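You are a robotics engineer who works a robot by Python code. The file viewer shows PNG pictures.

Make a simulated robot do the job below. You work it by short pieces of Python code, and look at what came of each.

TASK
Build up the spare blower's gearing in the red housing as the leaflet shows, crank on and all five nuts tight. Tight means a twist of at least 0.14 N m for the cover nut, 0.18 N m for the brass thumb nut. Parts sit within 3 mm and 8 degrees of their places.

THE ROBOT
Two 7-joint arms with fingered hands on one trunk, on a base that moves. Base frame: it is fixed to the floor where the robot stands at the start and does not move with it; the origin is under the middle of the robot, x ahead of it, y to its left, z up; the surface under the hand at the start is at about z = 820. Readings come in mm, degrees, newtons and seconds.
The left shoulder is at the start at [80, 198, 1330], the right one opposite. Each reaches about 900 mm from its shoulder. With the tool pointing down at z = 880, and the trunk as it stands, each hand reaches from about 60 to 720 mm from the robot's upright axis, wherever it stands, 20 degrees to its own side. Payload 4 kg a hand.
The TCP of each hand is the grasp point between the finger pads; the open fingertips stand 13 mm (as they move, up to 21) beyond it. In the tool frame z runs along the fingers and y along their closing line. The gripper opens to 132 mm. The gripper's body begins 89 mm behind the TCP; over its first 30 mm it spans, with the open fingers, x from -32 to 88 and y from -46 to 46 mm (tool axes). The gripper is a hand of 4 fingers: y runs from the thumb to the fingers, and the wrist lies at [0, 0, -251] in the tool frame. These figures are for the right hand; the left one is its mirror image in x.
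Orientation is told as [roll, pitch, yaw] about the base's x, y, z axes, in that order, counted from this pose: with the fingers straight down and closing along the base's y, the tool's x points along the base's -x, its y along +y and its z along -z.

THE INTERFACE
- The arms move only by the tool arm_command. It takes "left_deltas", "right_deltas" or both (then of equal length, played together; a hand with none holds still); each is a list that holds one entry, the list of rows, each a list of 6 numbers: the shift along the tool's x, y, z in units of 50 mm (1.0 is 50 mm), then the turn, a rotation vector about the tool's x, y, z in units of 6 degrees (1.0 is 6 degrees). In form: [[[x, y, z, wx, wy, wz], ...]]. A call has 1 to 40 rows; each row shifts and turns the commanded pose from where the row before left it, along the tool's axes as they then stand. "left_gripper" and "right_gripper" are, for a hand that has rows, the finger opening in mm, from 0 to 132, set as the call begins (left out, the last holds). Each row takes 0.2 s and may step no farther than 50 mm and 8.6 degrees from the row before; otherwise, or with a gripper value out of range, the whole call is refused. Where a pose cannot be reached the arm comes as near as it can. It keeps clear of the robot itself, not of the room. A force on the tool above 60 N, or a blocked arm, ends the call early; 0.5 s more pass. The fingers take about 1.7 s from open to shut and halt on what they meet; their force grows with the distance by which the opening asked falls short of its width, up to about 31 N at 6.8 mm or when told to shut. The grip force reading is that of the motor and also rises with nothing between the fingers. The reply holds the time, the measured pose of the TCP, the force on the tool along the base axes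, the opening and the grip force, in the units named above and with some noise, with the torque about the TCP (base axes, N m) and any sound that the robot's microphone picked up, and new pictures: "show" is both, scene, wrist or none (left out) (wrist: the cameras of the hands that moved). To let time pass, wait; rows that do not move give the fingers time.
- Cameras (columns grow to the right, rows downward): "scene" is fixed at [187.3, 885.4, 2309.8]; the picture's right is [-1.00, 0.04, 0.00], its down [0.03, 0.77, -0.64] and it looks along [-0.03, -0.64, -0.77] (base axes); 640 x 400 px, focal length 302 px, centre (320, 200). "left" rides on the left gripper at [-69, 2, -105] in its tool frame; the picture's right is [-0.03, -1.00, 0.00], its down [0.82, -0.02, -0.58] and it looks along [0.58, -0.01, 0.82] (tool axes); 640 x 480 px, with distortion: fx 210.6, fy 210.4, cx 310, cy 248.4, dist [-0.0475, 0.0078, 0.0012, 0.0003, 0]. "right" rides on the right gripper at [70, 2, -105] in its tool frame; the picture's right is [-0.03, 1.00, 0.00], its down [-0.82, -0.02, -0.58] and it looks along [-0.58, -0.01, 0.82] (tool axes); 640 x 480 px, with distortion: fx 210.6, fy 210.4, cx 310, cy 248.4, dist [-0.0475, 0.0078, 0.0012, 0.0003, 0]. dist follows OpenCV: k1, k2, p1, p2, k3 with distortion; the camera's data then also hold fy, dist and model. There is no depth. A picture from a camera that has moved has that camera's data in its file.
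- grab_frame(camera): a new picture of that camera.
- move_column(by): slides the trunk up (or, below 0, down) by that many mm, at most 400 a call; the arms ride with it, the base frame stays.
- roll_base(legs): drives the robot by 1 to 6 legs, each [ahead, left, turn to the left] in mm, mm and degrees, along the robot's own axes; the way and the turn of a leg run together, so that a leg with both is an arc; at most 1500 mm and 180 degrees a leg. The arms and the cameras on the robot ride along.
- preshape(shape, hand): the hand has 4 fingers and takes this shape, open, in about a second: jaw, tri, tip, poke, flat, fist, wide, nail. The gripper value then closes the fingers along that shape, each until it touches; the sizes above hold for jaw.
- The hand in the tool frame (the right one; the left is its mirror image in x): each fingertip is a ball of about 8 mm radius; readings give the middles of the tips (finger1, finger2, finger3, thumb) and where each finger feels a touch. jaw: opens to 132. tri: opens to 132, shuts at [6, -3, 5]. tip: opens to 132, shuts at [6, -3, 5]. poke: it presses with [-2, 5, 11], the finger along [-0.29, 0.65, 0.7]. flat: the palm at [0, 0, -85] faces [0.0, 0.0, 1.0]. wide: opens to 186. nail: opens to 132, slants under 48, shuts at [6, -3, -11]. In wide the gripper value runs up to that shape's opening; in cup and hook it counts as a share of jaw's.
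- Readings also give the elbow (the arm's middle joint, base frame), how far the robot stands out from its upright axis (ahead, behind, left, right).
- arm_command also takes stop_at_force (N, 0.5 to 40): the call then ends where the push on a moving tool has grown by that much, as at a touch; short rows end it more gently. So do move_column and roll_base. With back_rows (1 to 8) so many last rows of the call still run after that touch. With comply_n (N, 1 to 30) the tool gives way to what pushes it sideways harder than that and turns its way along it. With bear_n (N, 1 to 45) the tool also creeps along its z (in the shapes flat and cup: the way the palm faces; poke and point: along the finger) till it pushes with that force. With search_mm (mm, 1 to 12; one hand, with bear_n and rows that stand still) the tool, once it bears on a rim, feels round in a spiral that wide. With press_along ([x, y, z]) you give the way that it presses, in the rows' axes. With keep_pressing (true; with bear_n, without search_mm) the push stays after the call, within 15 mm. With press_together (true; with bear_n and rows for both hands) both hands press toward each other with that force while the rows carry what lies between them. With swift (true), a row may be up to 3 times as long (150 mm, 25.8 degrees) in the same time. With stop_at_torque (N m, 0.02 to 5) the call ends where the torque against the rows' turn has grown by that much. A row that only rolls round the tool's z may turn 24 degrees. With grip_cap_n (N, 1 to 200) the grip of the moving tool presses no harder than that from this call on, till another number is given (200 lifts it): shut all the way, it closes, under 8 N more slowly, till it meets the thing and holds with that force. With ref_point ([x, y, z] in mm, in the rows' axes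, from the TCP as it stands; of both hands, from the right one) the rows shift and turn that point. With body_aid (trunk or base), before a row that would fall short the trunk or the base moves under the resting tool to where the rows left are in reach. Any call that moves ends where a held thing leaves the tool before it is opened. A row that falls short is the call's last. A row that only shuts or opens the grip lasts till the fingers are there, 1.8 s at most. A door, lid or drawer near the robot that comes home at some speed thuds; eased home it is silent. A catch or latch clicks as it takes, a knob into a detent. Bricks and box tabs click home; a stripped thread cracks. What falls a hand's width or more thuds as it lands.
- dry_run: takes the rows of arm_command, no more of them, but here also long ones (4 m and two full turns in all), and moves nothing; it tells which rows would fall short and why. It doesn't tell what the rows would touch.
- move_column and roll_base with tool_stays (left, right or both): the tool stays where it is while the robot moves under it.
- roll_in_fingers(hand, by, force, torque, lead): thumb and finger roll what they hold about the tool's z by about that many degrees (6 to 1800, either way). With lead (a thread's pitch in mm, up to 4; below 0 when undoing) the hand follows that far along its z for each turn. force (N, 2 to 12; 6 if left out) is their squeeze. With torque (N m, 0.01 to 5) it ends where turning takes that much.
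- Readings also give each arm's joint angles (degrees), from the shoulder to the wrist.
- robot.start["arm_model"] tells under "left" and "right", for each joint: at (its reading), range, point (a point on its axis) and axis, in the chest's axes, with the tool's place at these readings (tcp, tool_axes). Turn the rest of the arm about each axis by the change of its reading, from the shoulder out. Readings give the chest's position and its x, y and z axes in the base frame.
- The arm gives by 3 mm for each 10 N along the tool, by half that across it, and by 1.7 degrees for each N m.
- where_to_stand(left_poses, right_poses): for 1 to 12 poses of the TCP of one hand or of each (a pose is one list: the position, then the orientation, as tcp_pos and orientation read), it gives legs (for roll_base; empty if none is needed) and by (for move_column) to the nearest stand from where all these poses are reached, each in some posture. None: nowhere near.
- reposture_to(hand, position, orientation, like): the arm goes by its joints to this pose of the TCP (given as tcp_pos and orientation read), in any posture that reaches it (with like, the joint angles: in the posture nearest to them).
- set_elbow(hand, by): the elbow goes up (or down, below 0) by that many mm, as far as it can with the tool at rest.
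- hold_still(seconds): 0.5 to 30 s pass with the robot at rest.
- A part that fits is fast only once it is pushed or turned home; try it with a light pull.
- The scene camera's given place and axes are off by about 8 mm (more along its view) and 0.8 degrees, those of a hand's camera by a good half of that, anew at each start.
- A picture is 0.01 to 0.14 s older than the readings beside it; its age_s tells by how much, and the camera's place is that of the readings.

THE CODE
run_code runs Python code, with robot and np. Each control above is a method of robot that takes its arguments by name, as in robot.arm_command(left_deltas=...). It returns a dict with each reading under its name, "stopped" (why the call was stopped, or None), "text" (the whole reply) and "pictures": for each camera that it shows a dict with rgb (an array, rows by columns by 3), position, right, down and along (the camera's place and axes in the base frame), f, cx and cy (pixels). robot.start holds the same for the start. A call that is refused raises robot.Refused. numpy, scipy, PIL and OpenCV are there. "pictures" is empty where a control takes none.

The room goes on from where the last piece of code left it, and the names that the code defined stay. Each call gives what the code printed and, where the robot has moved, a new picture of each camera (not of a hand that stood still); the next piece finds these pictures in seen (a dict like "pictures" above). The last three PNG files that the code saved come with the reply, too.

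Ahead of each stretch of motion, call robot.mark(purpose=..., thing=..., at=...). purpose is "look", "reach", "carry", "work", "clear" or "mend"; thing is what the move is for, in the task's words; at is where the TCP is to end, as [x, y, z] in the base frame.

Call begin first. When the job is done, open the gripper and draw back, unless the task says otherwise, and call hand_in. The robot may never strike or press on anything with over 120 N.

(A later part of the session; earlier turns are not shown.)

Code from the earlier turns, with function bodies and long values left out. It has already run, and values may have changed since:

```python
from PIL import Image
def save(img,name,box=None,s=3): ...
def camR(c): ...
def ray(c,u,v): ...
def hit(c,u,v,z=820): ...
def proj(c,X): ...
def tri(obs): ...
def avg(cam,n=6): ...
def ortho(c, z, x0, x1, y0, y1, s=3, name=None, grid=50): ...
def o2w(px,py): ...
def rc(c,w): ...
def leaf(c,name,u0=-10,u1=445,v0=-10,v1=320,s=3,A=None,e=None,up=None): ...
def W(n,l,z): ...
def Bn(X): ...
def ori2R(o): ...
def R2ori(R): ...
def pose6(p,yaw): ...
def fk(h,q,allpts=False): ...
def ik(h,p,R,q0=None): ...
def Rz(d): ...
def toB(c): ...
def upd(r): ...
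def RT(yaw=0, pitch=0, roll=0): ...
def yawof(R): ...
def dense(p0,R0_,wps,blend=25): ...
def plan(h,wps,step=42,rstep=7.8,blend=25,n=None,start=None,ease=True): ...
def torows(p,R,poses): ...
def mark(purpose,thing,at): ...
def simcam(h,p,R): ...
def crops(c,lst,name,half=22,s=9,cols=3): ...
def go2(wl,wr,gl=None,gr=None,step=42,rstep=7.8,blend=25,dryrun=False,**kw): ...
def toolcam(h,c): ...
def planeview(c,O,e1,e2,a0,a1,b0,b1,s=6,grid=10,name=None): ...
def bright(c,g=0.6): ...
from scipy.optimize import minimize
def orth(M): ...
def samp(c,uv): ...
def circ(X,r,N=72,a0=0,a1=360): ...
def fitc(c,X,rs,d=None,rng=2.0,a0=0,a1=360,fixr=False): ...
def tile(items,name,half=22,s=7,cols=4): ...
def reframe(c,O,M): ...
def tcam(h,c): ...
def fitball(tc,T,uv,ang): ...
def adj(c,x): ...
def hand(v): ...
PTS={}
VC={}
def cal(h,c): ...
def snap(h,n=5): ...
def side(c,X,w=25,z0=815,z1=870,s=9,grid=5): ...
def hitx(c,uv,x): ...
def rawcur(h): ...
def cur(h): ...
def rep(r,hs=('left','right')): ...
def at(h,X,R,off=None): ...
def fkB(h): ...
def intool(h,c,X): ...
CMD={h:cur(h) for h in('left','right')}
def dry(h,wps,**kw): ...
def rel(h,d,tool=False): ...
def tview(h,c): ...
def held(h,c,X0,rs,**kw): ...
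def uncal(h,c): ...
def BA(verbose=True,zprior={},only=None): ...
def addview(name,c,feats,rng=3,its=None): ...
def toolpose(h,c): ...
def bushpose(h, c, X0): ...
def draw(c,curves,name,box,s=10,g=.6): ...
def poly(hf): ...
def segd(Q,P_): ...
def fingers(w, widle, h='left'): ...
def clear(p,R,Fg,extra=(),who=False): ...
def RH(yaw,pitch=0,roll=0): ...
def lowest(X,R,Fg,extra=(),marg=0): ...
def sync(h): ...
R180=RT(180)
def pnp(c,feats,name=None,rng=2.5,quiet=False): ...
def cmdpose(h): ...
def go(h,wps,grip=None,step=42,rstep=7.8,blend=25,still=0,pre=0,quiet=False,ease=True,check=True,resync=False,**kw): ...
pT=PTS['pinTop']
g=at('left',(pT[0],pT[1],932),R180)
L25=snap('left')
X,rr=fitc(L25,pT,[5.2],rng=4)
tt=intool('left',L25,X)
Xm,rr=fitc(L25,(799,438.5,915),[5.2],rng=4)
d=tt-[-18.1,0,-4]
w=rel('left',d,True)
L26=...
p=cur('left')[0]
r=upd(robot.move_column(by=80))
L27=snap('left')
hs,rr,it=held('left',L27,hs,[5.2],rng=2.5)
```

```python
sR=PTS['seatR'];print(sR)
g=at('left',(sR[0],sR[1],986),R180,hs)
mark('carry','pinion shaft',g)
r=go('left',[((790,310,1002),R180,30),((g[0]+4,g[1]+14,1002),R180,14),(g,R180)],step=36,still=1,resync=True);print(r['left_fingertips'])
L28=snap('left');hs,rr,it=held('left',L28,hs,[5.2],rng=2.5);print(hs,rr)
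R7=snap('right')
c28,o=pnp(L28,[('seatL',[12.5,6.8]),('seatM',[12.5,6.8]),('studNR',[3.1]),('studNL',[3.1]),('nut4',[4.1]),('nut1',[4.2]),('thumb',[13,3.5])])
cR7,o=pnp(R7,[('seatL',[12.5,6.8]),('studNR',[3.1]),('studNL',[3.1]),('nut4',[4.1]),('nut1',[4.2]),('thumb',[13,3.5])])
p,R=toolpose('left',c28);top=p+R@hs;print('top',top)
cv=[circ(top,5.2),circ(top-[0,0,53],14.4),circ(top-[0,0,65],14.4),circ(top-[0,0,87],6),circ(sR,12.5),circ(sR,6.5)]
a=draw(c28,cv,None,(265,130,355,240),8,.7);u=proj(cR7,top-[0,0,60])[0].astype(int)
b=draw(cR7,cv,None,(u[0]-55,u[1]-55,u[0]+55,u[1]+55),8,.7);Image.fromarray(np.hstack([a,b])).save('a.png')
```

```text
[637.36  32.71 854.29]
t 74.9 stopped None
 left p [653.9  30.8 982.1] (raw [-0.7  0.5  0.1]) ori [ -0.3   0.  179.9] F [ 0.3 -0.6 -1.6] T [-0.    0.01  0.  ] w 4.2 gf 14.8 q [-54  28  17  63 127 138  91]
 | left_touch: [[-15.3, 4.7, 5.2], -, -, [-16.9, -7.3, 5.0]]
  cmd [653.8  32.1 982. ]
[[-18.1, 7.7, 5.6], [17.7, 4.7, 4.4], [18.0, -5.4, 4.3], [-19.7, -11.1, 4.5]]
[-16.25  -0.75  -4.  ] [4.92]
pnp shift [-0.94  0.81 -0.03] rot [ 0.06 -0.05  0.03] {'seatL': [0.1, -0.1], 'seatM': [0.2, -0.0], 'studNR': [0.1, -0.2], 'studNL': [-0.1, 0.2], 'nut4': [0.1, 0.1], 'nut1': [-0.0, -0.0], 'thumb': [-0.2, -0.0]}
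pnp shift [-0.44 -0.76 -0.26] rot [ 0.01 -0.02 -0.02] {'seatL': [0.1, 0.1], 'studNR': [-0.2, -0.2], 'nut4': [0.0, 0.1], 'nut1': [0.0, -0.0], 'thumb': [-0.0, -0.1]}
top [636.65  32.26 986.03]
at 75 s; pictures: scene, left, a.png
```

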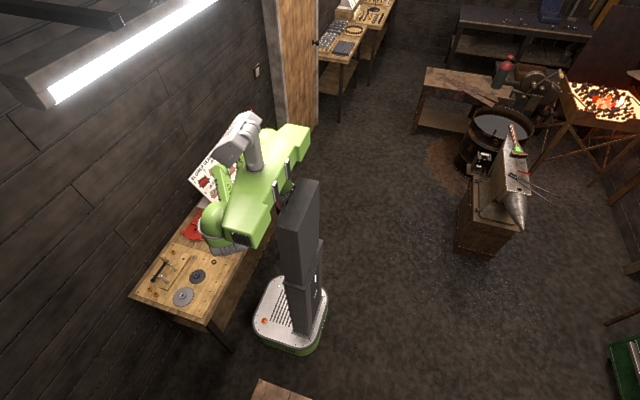

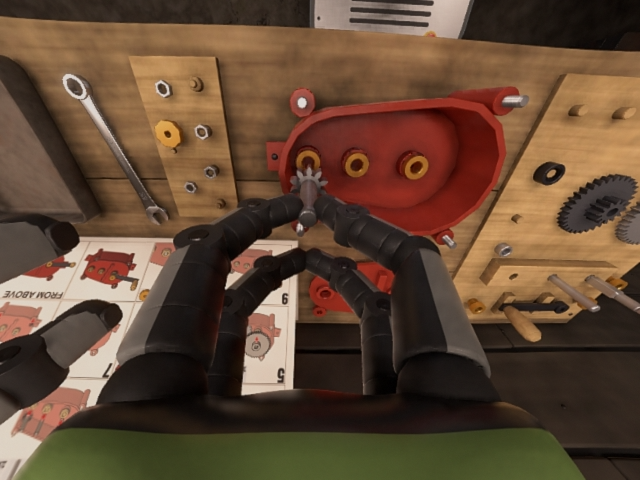

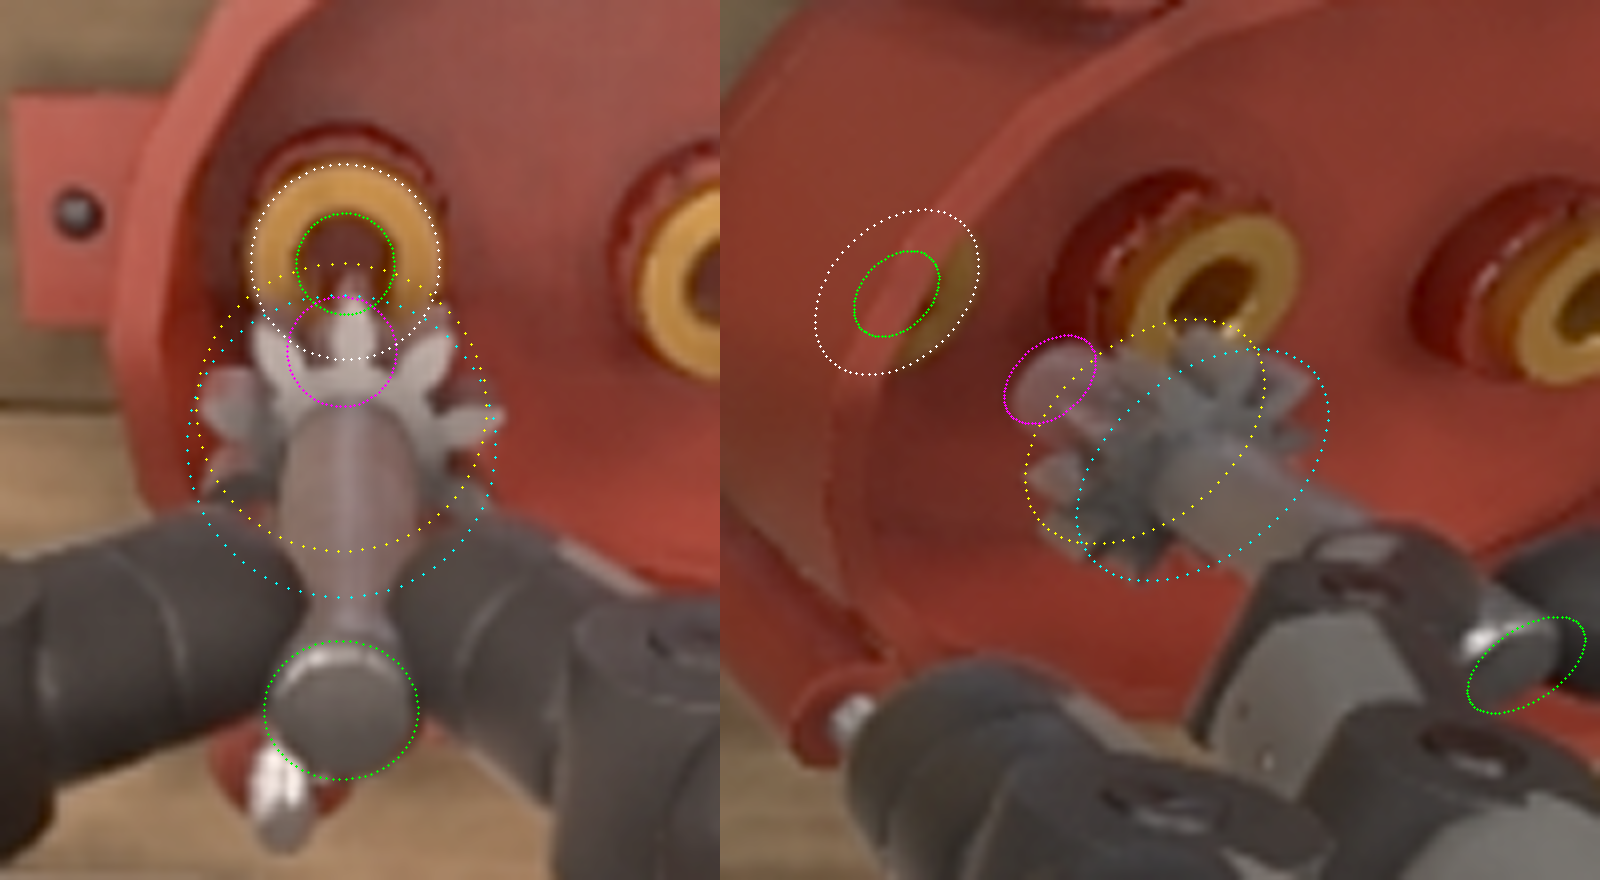

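```python
MOD=2.4
def gearpts(N,m=MOD,ra=None,thin=0.25):
    rp=m*N/2;rb=rp*np.cos(np.radians(20));ra=rp+m*.95 if ra is None else ra;rf=rp-1.1*m
    inv=lambda a:np.tan(a)-a
    rs=np.linspace(rf+.7,ra-.3,6);hw=[(np.pi*m/4-thin)/rp+inv(np.radians(20))-(inv(np.arccos(rb/r)) if r>rb else 0) for r in rs]
    P_=[];Nn=[]
    for k in range(N):
        a0=2*np.pi*k/N
        for sg in(1,-1):
            q=np.array([[r*np.cos(a0+sg*h),r*np.sin(a0+sg*h)] for r,h in zip(rs,hw)]);t=np.gradient(q,axis=0);t/=np.linalg.norm(t,axis=1)[:,None]
            P_+=list(q);Nn+=list(sg*np.stack([-t[:,1],t[:,0]],1))
    return np.array(P_),np.array(Nn)
def gear3(X,N,ph,**kw):
    P_,Nn=gearpts(N,**kw);M=Rz(ph)[:2,:2];return np.c_[P_@M.T,np.zeros(len(P_))]+X,np.c_[Nn@M.T,np.zeros(len(P_))]
def fitgear(c,X,N,rng=1.5,a0=None,a1=None,ph0=None,**kw):
    X=np.array(X,float);P_,Nn=gearpts(N,**kw);d=0.7/np.linalg.norm(proj(c,X)[0]-proj(c,X+[.7,.7,0])[0]);d=min(d,.9)
    def sc(x):
        M=Rz(x[2])[:2,:2];q=P_@M.T;nn=Nn@M.T
        if a0 is not None:
            an=(np.degrees(np.arctan2(q[:,1],q[:,0]))-a0)%360;k=an<(a1-a0);q=q[k];nn=nn[k]
        q=np.c_[q+x[:2],np.zeros(len(q))]+X;nn=np.c_[nn,np.zeros(len(q))]
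        return -np.mean(np.linalg.norm(samp(c,proj(c,q+d*nn))-samp(c,proj(c,q-d*nn)),axis=1)**.7)
    g=np.arange(-rng,rng+.01,.75) if rng>0 else [0];phs=np.linspace(0,360/N,12,endpoint=False) if ph0 is None else ph0+np.linspace(-1,1,5)*360/N/6
    x0=np.array(min(([a,b,ph] for a in g for b in g for ph in phs),key=lambda x:sc(np.array(x,float))),float)
    r=minimize(sc,x0,method='Nelder-Mead',options=dict(initial_simplex=np.vstack([x0,x0+np.diag([.4,.4,360/N/12])]),xatol=.02,fatol=1e-4))
    return X+[r.x[0],r.x[1],0],r.x[2]%(360/N)
Xa,pha=fitgear(c28,top-[0,0,54],10,a0=80,a1=280);Xb,phb=fitgear(cR7,top-[0,0,54],10);print(Xa,pha,Xb,phb)
G3,e1=tri([(c28,*proj(c28,Xa)[0]),(cR7,*proj(cR7,Xb)[0])]);u=proj(cR7,top-[0,0,60])[0].astype(int)
ut=np.array([u[0]-55+(1517-720)/8-.5,u[1]-55+659/8-.5]);T3,e2=tri([(c28,*proj(c28,top)[0]),(cR7,*ut)]);print(G3,e1,T3,e2)
foot=T3+(G3-T3)*86/np.linalg.norm(G3-T3);print('foot',foot)
cv=[circ(T3,5.2),gear3(G3,10,pha)[0],circ(foot,5.2),circ(foot+[0,0,1],6)]
a=draw(c28,cv,None,(275,150,345,230),10,.7);b=draw(cR7,cv,None,(u[0]-30,u[1]-30,u[0]+55,u[1]+50),10,.7);Image.fromarray(np.hstack([a,b])).save('a.png')
```

```text
[637.47  32.91 932.03] 35.27243740719699 [637.47  32.15 932.03] 35.969585867264186
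[637.79  32.92 931.12] [array([-0.,  0.]), array([ 0., -0.])] [636.82  32.26 984.92] [array([-0. , -0.7]), array([-0. ,  0.4])]
foot [638.37  33.31 898.95]
at 75 s; pictures: a.png
```

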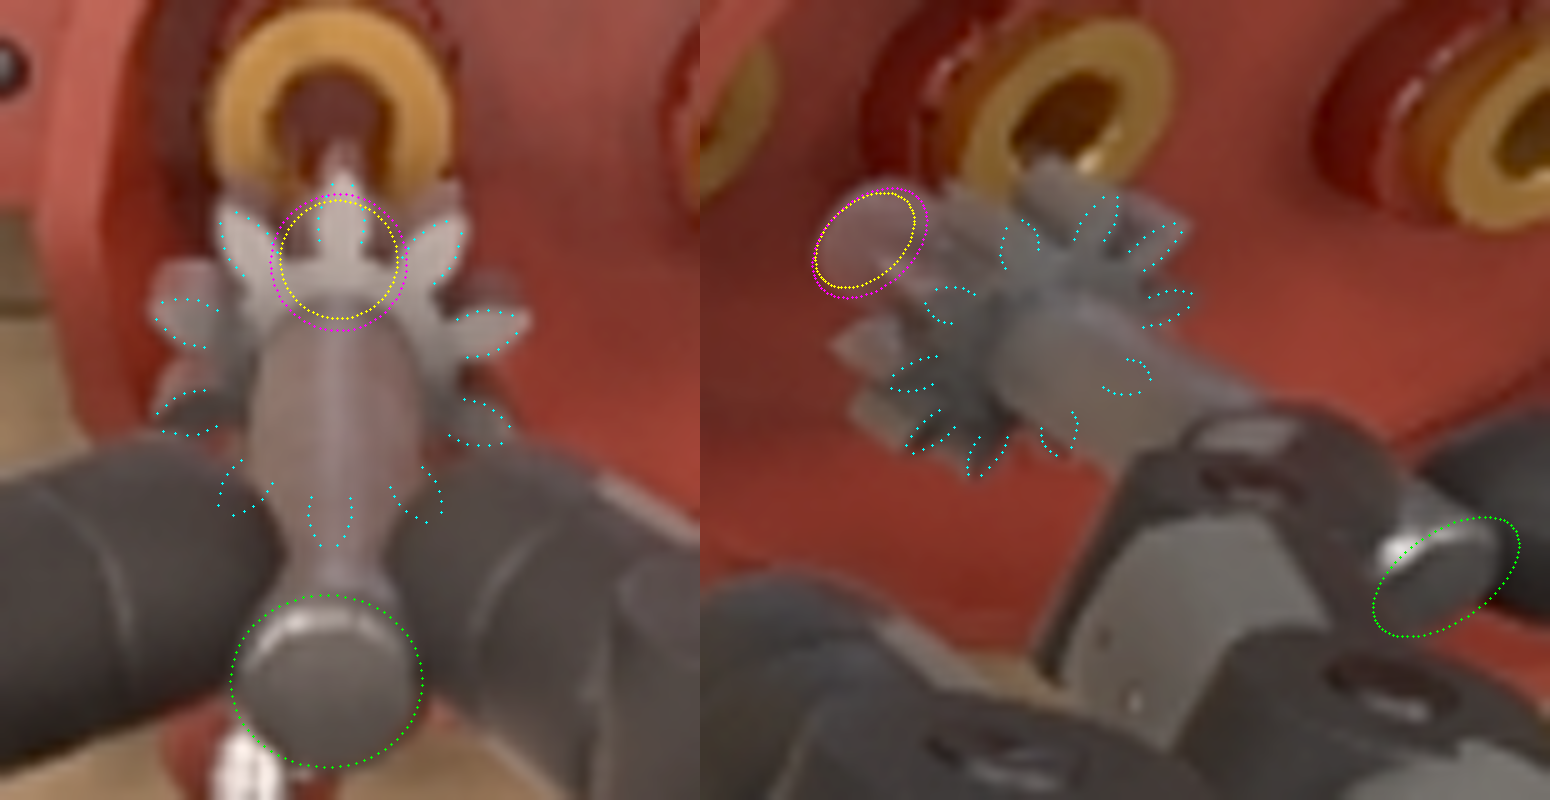

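```python
def lower_in(h,ft,target,feats,depth,thing,above=4,F=5,step1=10,step2=3,cam=None,maxerr=2.5,over=2.5):
    if cam is not None:
        p,R=toolpose(h,cam);d=np.array(target)+[0,0,above]-(p+R@ft);w=rel(h,d);mark('carry',thing,w[0])
        r=go(h,[rel(h,(d[0],d[1],d[2]*.4)),w],step=step1,blend=3,still=1)
    c,o=pnp(snap(h),feats);p,R=toolpose(h,c);f=p+R@ft;d=np.array(target)-f;print('foot',f,'err',d)
    if np.abs(d[:2]).max()>maxerr: print('too far off');return None,c
    w=rel(h,(d[0],d[1],d[2]-depth-over));mark('work',thing,w[0])
    r=go(h,[rel(h,(d[0],d[1],d[2]*.3)),w],step=step2,blend=.5,stop_at_force=F,ease=False)
    c,o=pnp(snap(h),feats);p,R=toolpose(h,c);f=p+R@ft;print('foot now',f,'depth',round(target[2]-f[2],1))
    return r,c
PTS['seatR']=np.array([637.15,32.85,854.3])
p,R=toolpose('left',c28);ft=R.T@(foot-p);gt=R.T@(G3-p);print(ft,gt)
FT=[('seatL',[12.5,6.8]),('seatM',[12.5,6.8]),('studNR',[3.1]),('studNL',[3.1]),('nut4',[4.1]),('nut1',[4.2]),('thumb',[13,3.5])]
r,c29=lower_in('left',ft,PTS['seatR'],FT,21,'pinion shaft',cam=c28)
p,R=toolpose('left',c29)
draw(c29,[circ(p+R@hs,5.2),gear3(p+R@gt,10,pha)[0],circ(PTS['seatR'],12.5)],'a.png',(265,140,355,240),9,.6)
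```

```text
[-14.47  -1.44  83.09] [-15.07  -1.18  50.92]
t 76.5 stopped None
 left p [653.1  31.5 939.7] (raw [-1.5 -1.2 -0.3]) ori [ -0.2  -0.1 179.9] F [ 0.  -0.1 -1.2] T [-0.03 -0.01 -0.02] w 4.2 gf 15.0 q [-54  29  11  61 134 128  98]
 | left_touch: [[-16.1, 4.8, 4.6], -, -, [-16.2, -6.7, 5.2]]
  cmd [652.4  30.6 941.5]
pnp shift [-0.99 -0.37  0.3 ] rot [ 0.04 -0.09 -0.01] {'seatL': [-0.1, -0.3], 'seatM': [0.2, 0.2], 'studNR': [-0.0, -0.1], 'studNL': [-0.0, 0.1], 'nut4': [0.1, 0.2], 'nut1': [0.1, -0.0], 'thumb': [-0.2, -0.2]}
foot [637.41  32.65 856.89] err [-0.26  0.2  -2.59]
t 78.6 stopped None
 left p [651.6  31.  917.8] (raw [ 0.   0.1 -1.7]) ori [ -0.1  -0.1 179.9] F [0.1 0.4 2.6] T [0.03 0.07 0.02] w 4.2 gf 15.1 q [-54  30   8  60 138 122 102]
 | left_touch: [[-16.2, 3.5, 5.0], -, -, [-17.2, -6.9, 5.7]]
  cmd [652.1  30.8 915.4]
pnp shift [ 0.   -0.09 -1.24] rot [0.   0.   0.01] {'seatL': [-0.1, -0.0], 'seatM': [-0.0, -0.0], 'studNR': [-0.0, -0.0], 'nut4': [0.0, -0.0], 'nut1': [0.1, 0.1], 'thumb': [-0.1, -0.1]}
foot now [636.99  32.54 833.5 ] depth 20.8
at 79 s; pictures: scene, left, a.png
```

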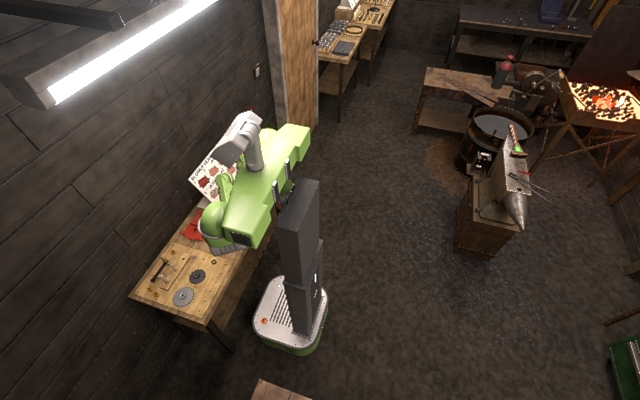

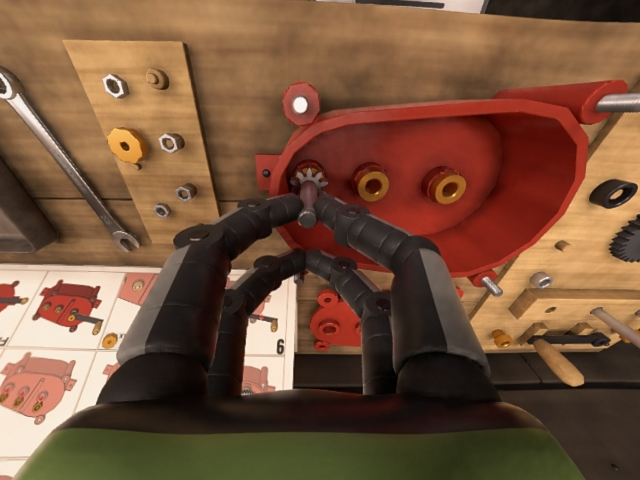

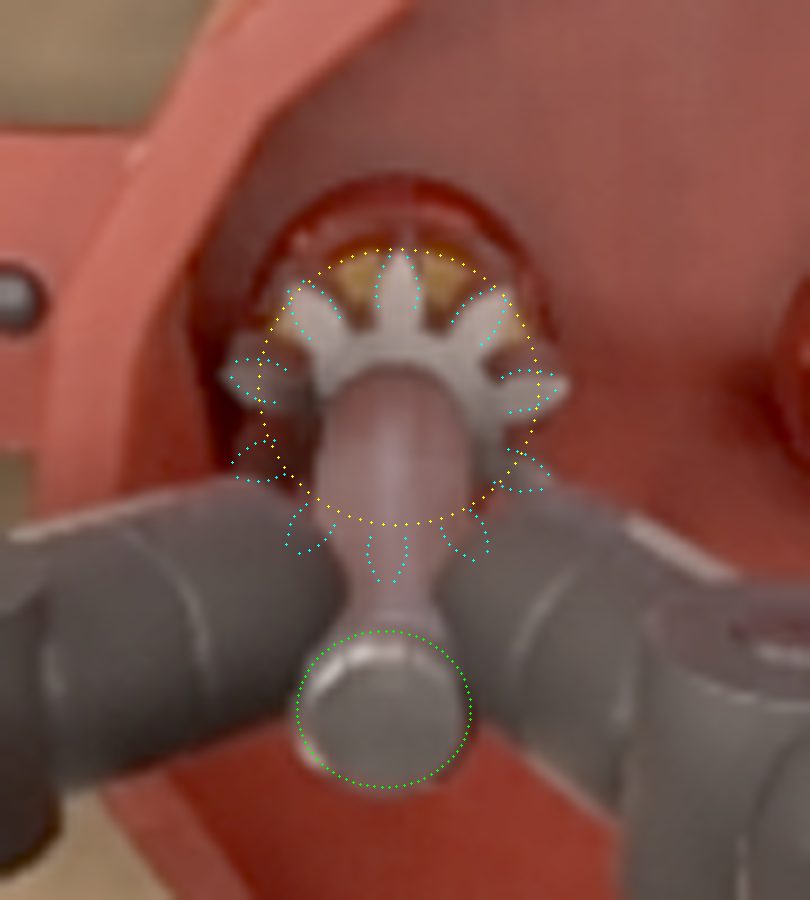

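```python
p=CMD['left'][0];mark('clear','pinion shaft',(p[0],p[1],948))
r=go('left',[(p+[0,0,1.5],R180)],grip=32,still=1,quiet=True)
pT=PTS['plainTop'];g=at('left',(pT[0],pT[1],932),R180)
mark('reach','plain shaft',g)
r=go('left',[((p[0],p[1],950),R180,8),((g[0]-14,g[1]-24,950),R180,22),(g,R180)],still=1,resync=True)
def pinch_rod(X0,rtop,thing,below=9,cap=12,x0=-18.3):
    c=snap('left');X,rr=fitc(c,X0,[rtop],rng=3);tt=intool('left',c,X);print(X,rr,tt)
    draw(c,[circ(X,rtop),circ((X[0],X[1],849),6)],'b.png',(260,130,360,240),6,.8)
    d=tt-[x0,-0.3,5-below]
    if np.abs(d[:2]).max()>5: print('too far');return None
    w=rel('left',d,True);mark('reach',thing,w[0])
    r=go('left',[rel('left',(d[0],d[1],6),True),w],step=6,blend=2,stop_at_force=3)
    if not r['ok']: return None
    c=snap('left');X,rr,_=held('left',c,(x0,0,5-below),[rtop],rng=3);print('before closing',X,rr)
    if np.abs(X[:2]-[x0,-.3]).max()>1.3:
        r=go('left',[rel('left',(X[0]-x0,X[1]+.3,0),True)],quiet=True)
    r=go('left',[],grip=0,still=4,grip_cap_n=cap);print(r['left_fingertips'])
    c=snap('left');hs,rr,it=held('left',c,(x0,0,5-below),[rtop],rng=2.5);print(hs,rr)
    draw(tview('left',c),[circ(hs,rtop),circ(hs+[0,0,66],6)],'a.png',(265,140,355,240),8,.8)
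    return hs
hs=pinch_rod(pT,5.2,'plain shaft')
```

```text
t 82.9 stopped None
 left p [817.1 438.7 937.6] (raw [-0.  -0.4 -1.2]) ori [   0.3   -0.1 -179.7] F [-1.  -0.9  0.4] T [ 0.02 -0.02  0.02] w 32.6 gf 0.0 q [ -2  13  24  69 130 135  42]
  cmd [817.6 436.7 937. ]
[800.77 438.74 915.  ] [4.94] [-16.25  -0.31  22.66]
t 84.5 stopped None
 left p [818.2 438.4 909.6] (raw [ 0.5 -0.2 -1.3]) ori [   0.2   -0.1 -179.6] F [0.8 0.3 0.6] T [-0.04  0.01  0.01] w 32.6 gf 0.1 q [ -2  15  20  68 135 127  47]
  cmd [819.1 438.3 910.3]
before closing [-17.48  -0.99  -4.  ] [4.96]
t 86.6 stopped None
 left p [817.9 438.7 909.1] (raw [ 0.4 -0.3 -1.3]) ori [   0.2   -0.  -179.6] F [-0.2 -0.4 -1. ] T [ 0.03 -0.02  0.02] w 6.0 gf 11.3 q [ -2  15  20  68 135 127  47]
 | left_mean force: [-0.09, -0.05, 0.18]
 | left_touch: [[-17.3, 4.9, 5.4], -, -, [-19.0, -6.9, 5.5]]
 | right_mean force: [-0.22, -0.14, -0.07]
  cmd [819.1 438.3 910.3]
[[-17.5, 10.4, 4.9], [18.2, 6.6, 3.4], [18.4, -4.8, 5.0], [-19.9, -13.3, 4.4]]
[-16.64  -0.87  -4.  ] [5.46]
at 87 s; pictures: scene, left, b.png, a.png
```

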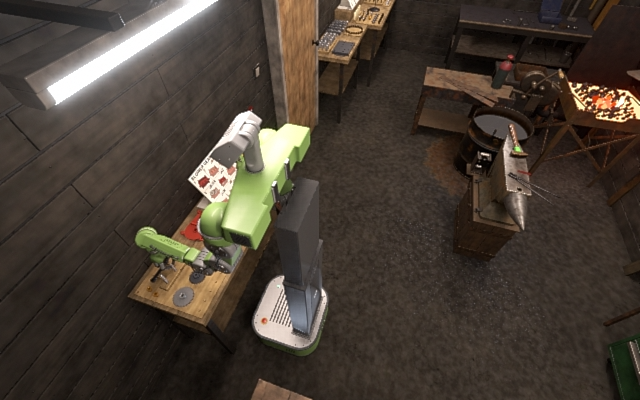

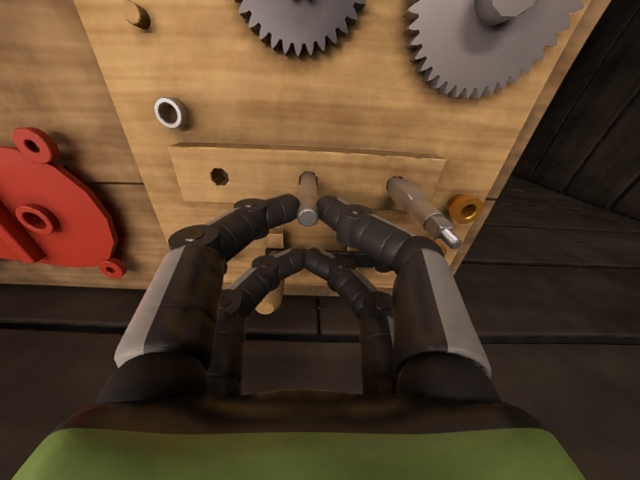

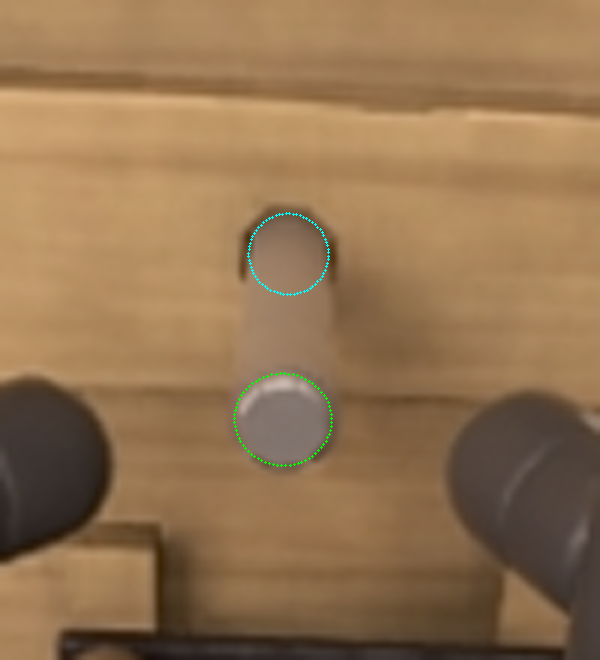

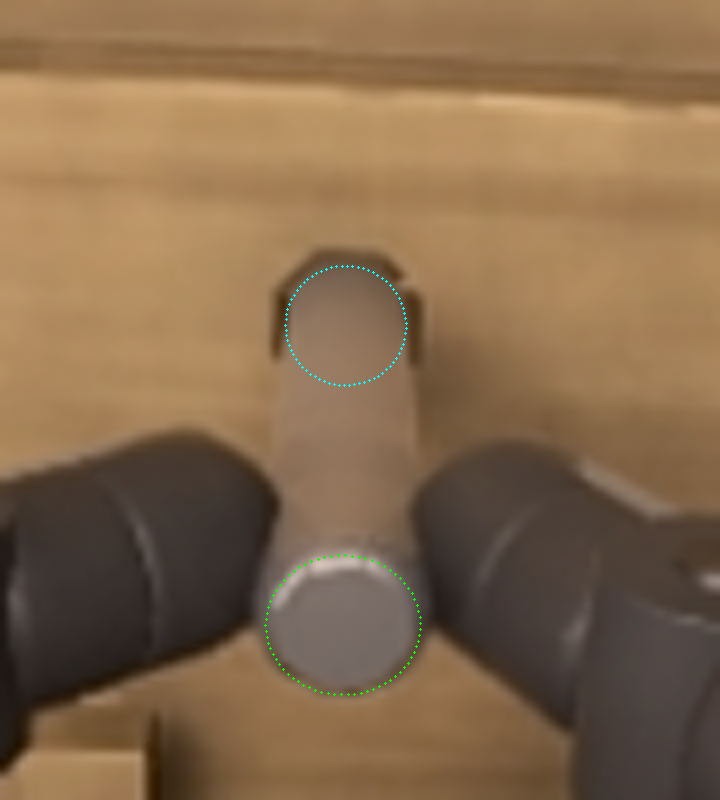

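```python
FR=[('seatL',[12.5,6.8]),('studNR',[3.1]),('nut4',[4.1]),('nut1',[4.2]),('thumb',[13,3.5])]
def find_foot(hs,L,feats,rtop=5.2,rf=5.8):
    cl,o=pnp(snap('left'),feats);cr,o=pnp(snap('right'),FR,quiet=True)
    hs,rr,it=held('left',cl,hs,[rtop],rng=2.5);p,R=toolpose('left',cl);top=p+R@hs;f0=top-[0,0,L];obs=[]
    for c in(cl,cr):
        d=c['position']-f0;an=np.degrees(np.arctan2(d[1],d[0]))
        X,rr=fitc(c,f0,[rf],rng=3,a0=an-100,a1=an+100,fixr=True);obs.append((c,*proj(c,X)[0]));print(X)
    foot,e_=tri(obs);print('top',top,'foot',foot,e_)
    ims=[]
    for c in(cl,cr):
        u=proj(c,foot)[0].astype(int);ims.append(draw(c,[circ(foot,rf,36),circ(top,rtop,36)],None,(u[0]-25,u[1]-20,u[0]+45,u[1]+55),10,.7))
    Image.fromarray(np.hstack(ims)).save('a.png')
    return R.T@(foot-p),cl,hs
sync('left');p=CMD['left'][0];sM=PTS['seatM'];g=at('left',(sM[0],sM[1],986),R180,hs)
mark('carry','plain shaft',g)
r=go('left',[(p+[0,0,26],None)],step=9,pre=1,ease=False,quiet=True)
r=go('left',[((p[0],p[1],1000),R180,28),((g[0]+5,g[1]+14,1002),R180,14),(g,R180)],step=36,still=1,resync=True);print(r['left_fingertips'])
FT=[('seatL',[12.5,6.8]),('studNR',[3.1]),('studNL',[3.1]),('nut4',[4.1]),('nut1',[4.2]),('thumb',[13,3.5])]
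ft,cl,hs=find_foot(hs,86,FT);print(ft,hs)
```

```text
t 91.2 stopped None
 left p [653.5  84.3 981.4] (raw [-1.1  0.   0.4]) ori [ -0.3  -0.3 179.9] F [ 0.5  0.6 -0.4] T [ 0.02 -0.02 -0.02] w 6.0 gf 11.3 q [-51  20  18  74 120 148  80]
 | left_touch: [[-17.3, 5.0, 5.6], -, -, [-17.8, -6.3, 5.5]]
  cmd [654.7  84.3 982. ]
[[-18.2, 9.8, 5.3], [18.2, 6.6, 3.4], [17.5, -5.4, 3.7], [-18.5, -12.0, 5.4]]
pnp shift [-0.2   0.2   0.82] rot [-0.01 -0.03  0.  ] {'seatL': [-0.0, 0.1], 'studNR': [0.1, -0.1], 'studNL': [0.1, -0.0], 'nut4': [-0.0, -0.0], 'nut1': [0.0, 0.0], 'thumb': [-0.1, 0.0]}
[635.94  85.52 900.3 ]
[636.01  88.51 900.3 ]
top [637.06  85.22 986.3 ] foot [635.03  85.51 903.55] [array([ 0. , -0.1]), array([0., 0.])]
[-17.92  -0.62  78.76] [-16.24  -0.78  -4.  ]
at 91 s; pictures: scene, left, a.png
```

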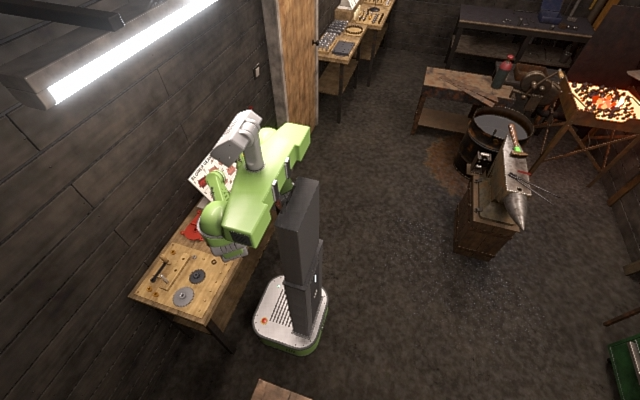

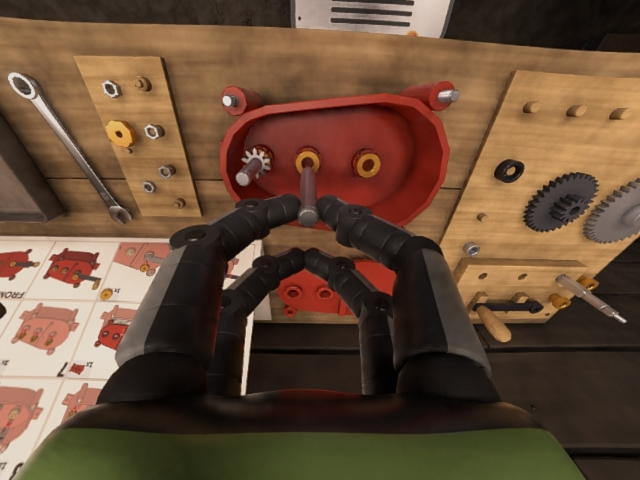

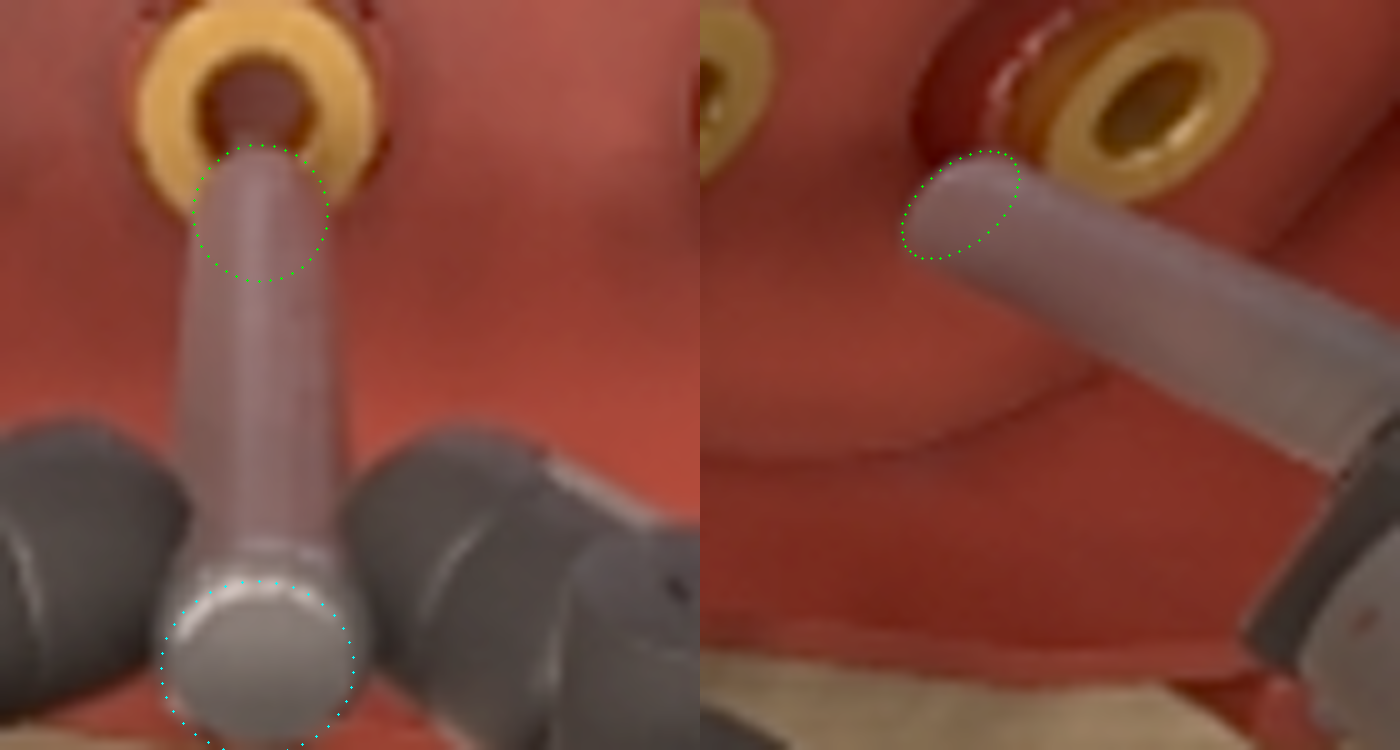

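```python
r,c=lower_in('left',ft,PTS['seatM'],FT,22,'plain shaft',cam=cl,over=3.5)
p,R=toolpose('left',c)
draw(c,[circ(p+R@hs,5.2),circ(PTS['seatM'],12.5)],'a.png',(200,130,355,240),6,.6)
```

```text
t 92.7 stopped None
 left p [655.7  84.9 936.5] (raw [ 0.6 -0.  -0.2]) ori [ -0.4  -0.3 179.9] F [ 0.5 -0.3 -1.8] T [-0.01 -0.04  0.  ] w 6.0 gf 12.0 q [-50  22  10  73 130 134  90]
 | left_touch: [[-18.1, 5.3, 5.4], -, -, [-17.3, -6.8, 4.6]]
  cmd [656.   83.9 936.2]
pnp shift [ 0.51 -0.65 -0.36] rot [-0.01 -0.05  0.02] {'seatL': [0.1, 0.1], 'studNR': [-0.1, 0.0], 'studNL': [-0.1, 0.0], 'nut4': [0.2, 0.1], 'nut1': [0.0, -0.1], 'thumb': [-0.1, -0.1]}
foot [637.9   85.29 857.44] err [ 0.19 -0.14 -3.29]
t 95.4 stopped stopped in row 10 (left hand): the force on the tool changed by as much as was asked; the commanded pose now lies on the row's line, as far along as the tool got
 left p [658.2  83.3 912.3] (raw [-1.2  0.3 -1.3]) ori [  -0.3   -0.3 -180. ] F [-0.3  0.1  0.9] T [-0.    0.03  0.03] w 6.2 gf 11.9 q [-50  23   7  71 135 128  94]
 | left_touch: [[-18.2, 4.7, 5.2], -, -, [-19.1, -7.8, 4.9]]
 | stopped in row 10 (left hand): the force on the tool changed by as much as was asked; the commanded pose now lies on the row's line, as far along as the tool got
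  cmd [656.2  83.8 907.4]
pnp shift [-0.61  0.27 -0.08] rot [ 0.04 -0.08  0.08] {'seatL': [0.1, 0.1], 'studNR': [0.1, 0.1], 'studNL': [-0.1, -0.0], 'nut4': [0.1, 0.0], 'nut1': [0.0, -0.0], 'thumb': [-0.2, -0.1]}
foot now [639.16  84.45 833.49] depth 20.7
at 95 s; pictures: scene, left, a.png
```

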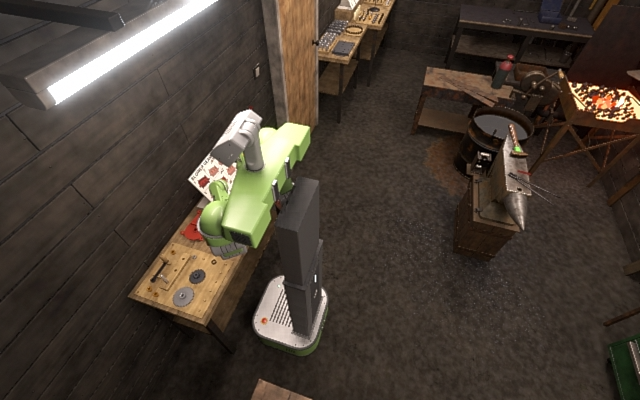

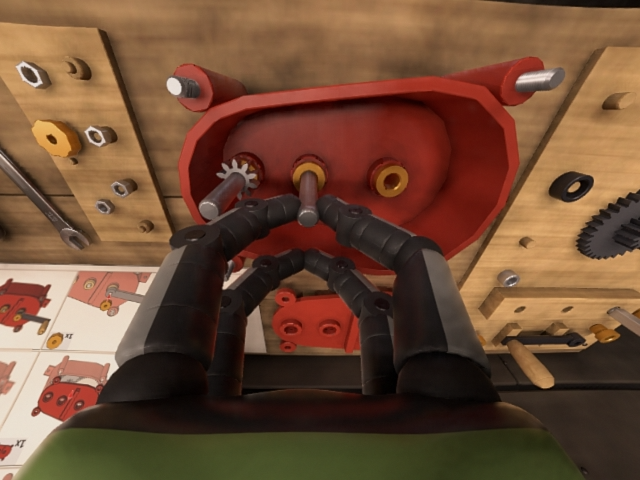

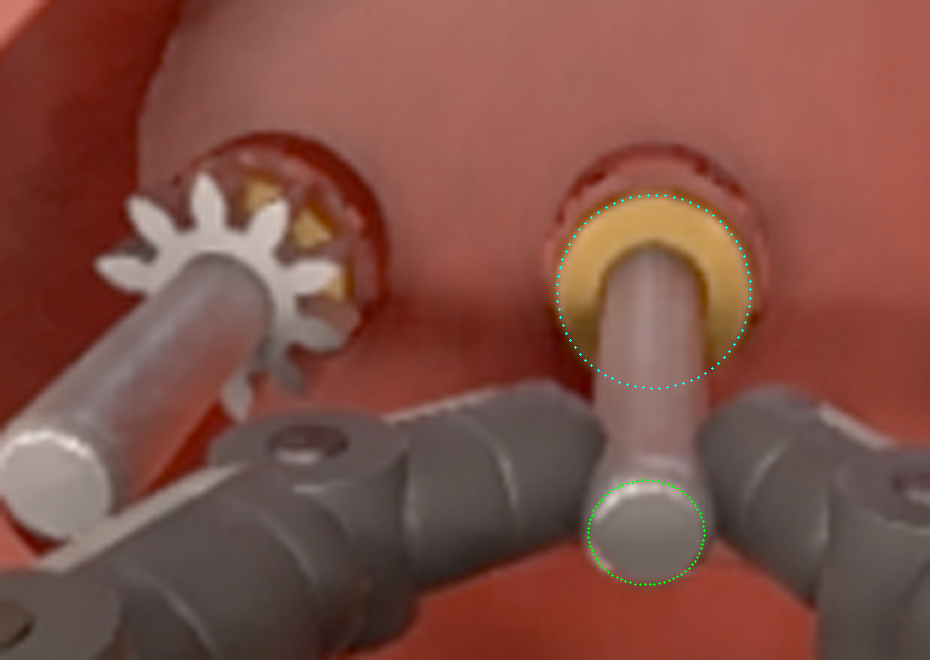

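```python
iT,e_=tri([(L25,539.5,220.3),(L26,578,243),(L27,475,188.5)]);print(iT,e_)
p=CMD['left'][0];mark('clear','plain shaft',(p[0],p[1],950))
r=go('left',[],grip=24,still=2,quiet=True)
r=go('left',[((p[0],p[1],935),R180)],step=20,ease=False,quiet=True)
g=at('left',(iT[0],iT[1],iT[2]+16),R180);mark('reach','crank shaft',g)
r=go('left',[((p[0]+3,p[1]+8,958),R180,15),((g[0]-14,g[1]-30,g[2]+8),R180,22),(g,R180)],grip=34,still=1,resync=True)
L30=snap('left');X,rr=fitc(L30,iT,[2.5],rng=3);print(X,rr,intool('left',L30,X))
draw(L30,[circ(X,2.5),circ((X[0],X[1],914),6),circ((X[0],X[1],849),6)],'a.png',(270,130,350,230),9,.8)
Image.fromarray(planeview(bright(L26,.8),(799.5,0,0),(0,-1,0),(0,0,-1),-540,-480,-950,-840,8)).save('b.png')
```

```text
[799.26 504.26 937.18] [array([0.7, 1.9]), array([-2.3, -0.1]), array([ 0.6, -1.5])]
t 100.8 stopped None
 left p [818.  504.6 958.5] (raw [ 0.4  0.2 -0.4]) ori [ -0.1   0.4 179.9] F [-0.2 -0.3 -0.1] T [ 0.07 -0.01  0.01] w 34.9 gf 0.1 q [  6  14  23  72 126 140  31]
  cmd [817.4 504.3 958.2]
[796.41 508.57 937.18] [2.49] [-21.71  -3.86  21.16]
at 101 s; pictures: scene, left, a.png, b.png
```

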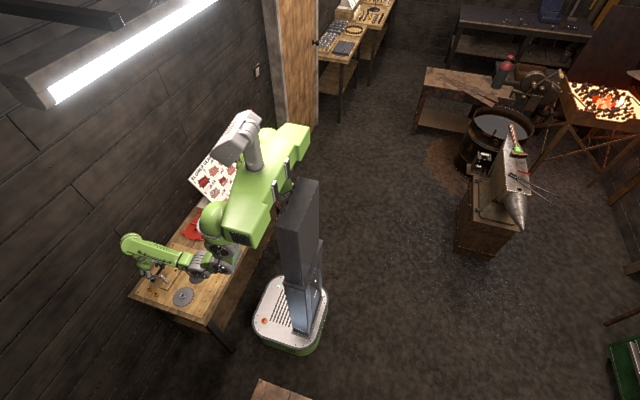

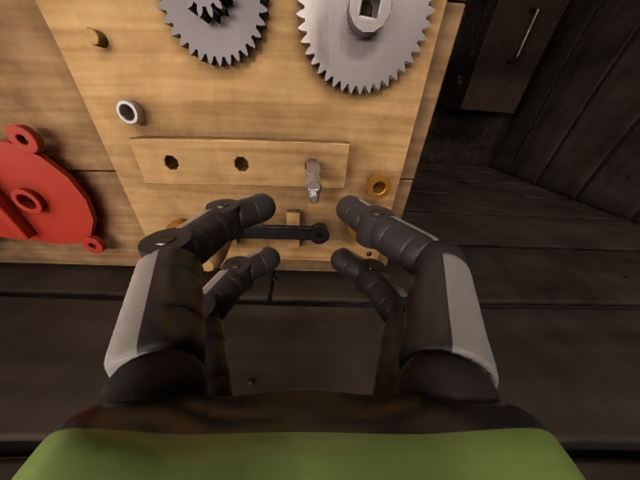

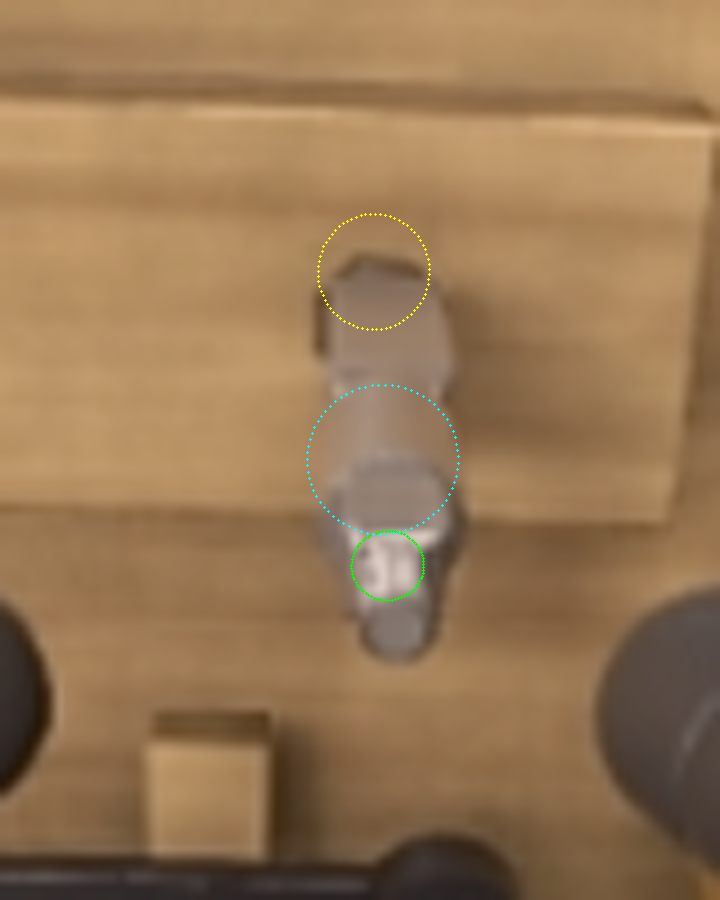

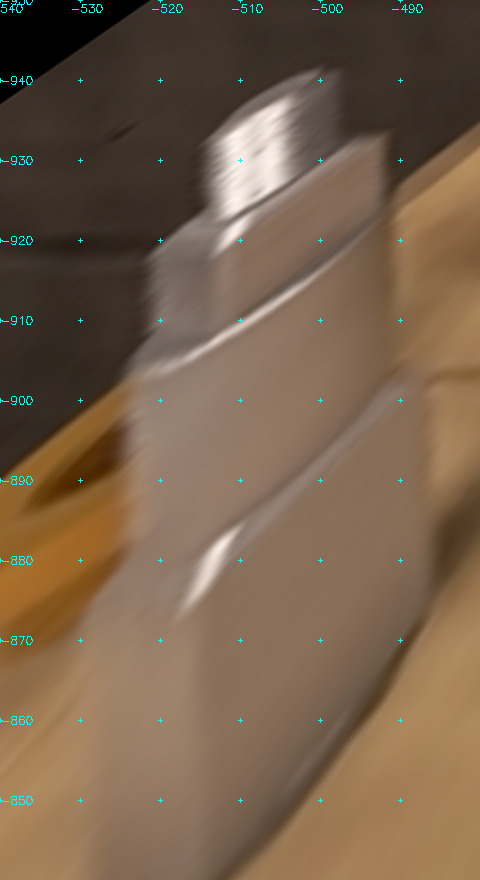

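```python
X=hit(L30,313.4,199.6,937.5);print(X,hit(L30,311.8,164.6,849))
X,rr=fitc(L30,X,[2.6],rng=.5);tt=intool('left',L30,X);print(X,rr,tt)
d=tt-[-18.6,-0.6,-27];w=rel('left',d,True);mark('reach','crank shaft',w[0])
r=go('left',[rel('left',(d[0],d[1],8),True),w],step=8,blend=3,stop_at_force=3)
L31=snap('left');hs,rr,_=held('left',L31,(-18.6,-.6,-27),[2.6],rng=1.5);print(hs,rr)
draw(tview('left',L31),[circ(hs,2.6),circ(hs+[0,0,23],6),circ(hs+[0,0,88],6)],'a.png',(265,150,355,270),7,.8)
```

```text
[801.03 509.26 937.5 ] [800.91 509.48 849.  ]
[800.96 509.55 937.5 ] [2.82] [-17.16  -4.85  20.87]
t 103.2 stopped None
 left p [819.  508.7 909.4] (raw [ 1.3 -0.4 -0.3]) ori [ -0.    0.2 179.9] F [-0.  -0.5  0. ] T [ 0.02 -0.02  0.01] w 34.9 gf 0.0 q [  6  17  15  70 135 127  39]
  cmd [819.9 508.9 910.4]
[-18.87   0.08 -27.  ] [2.47]
at 103 s; pictures: scene, left, a.png
```

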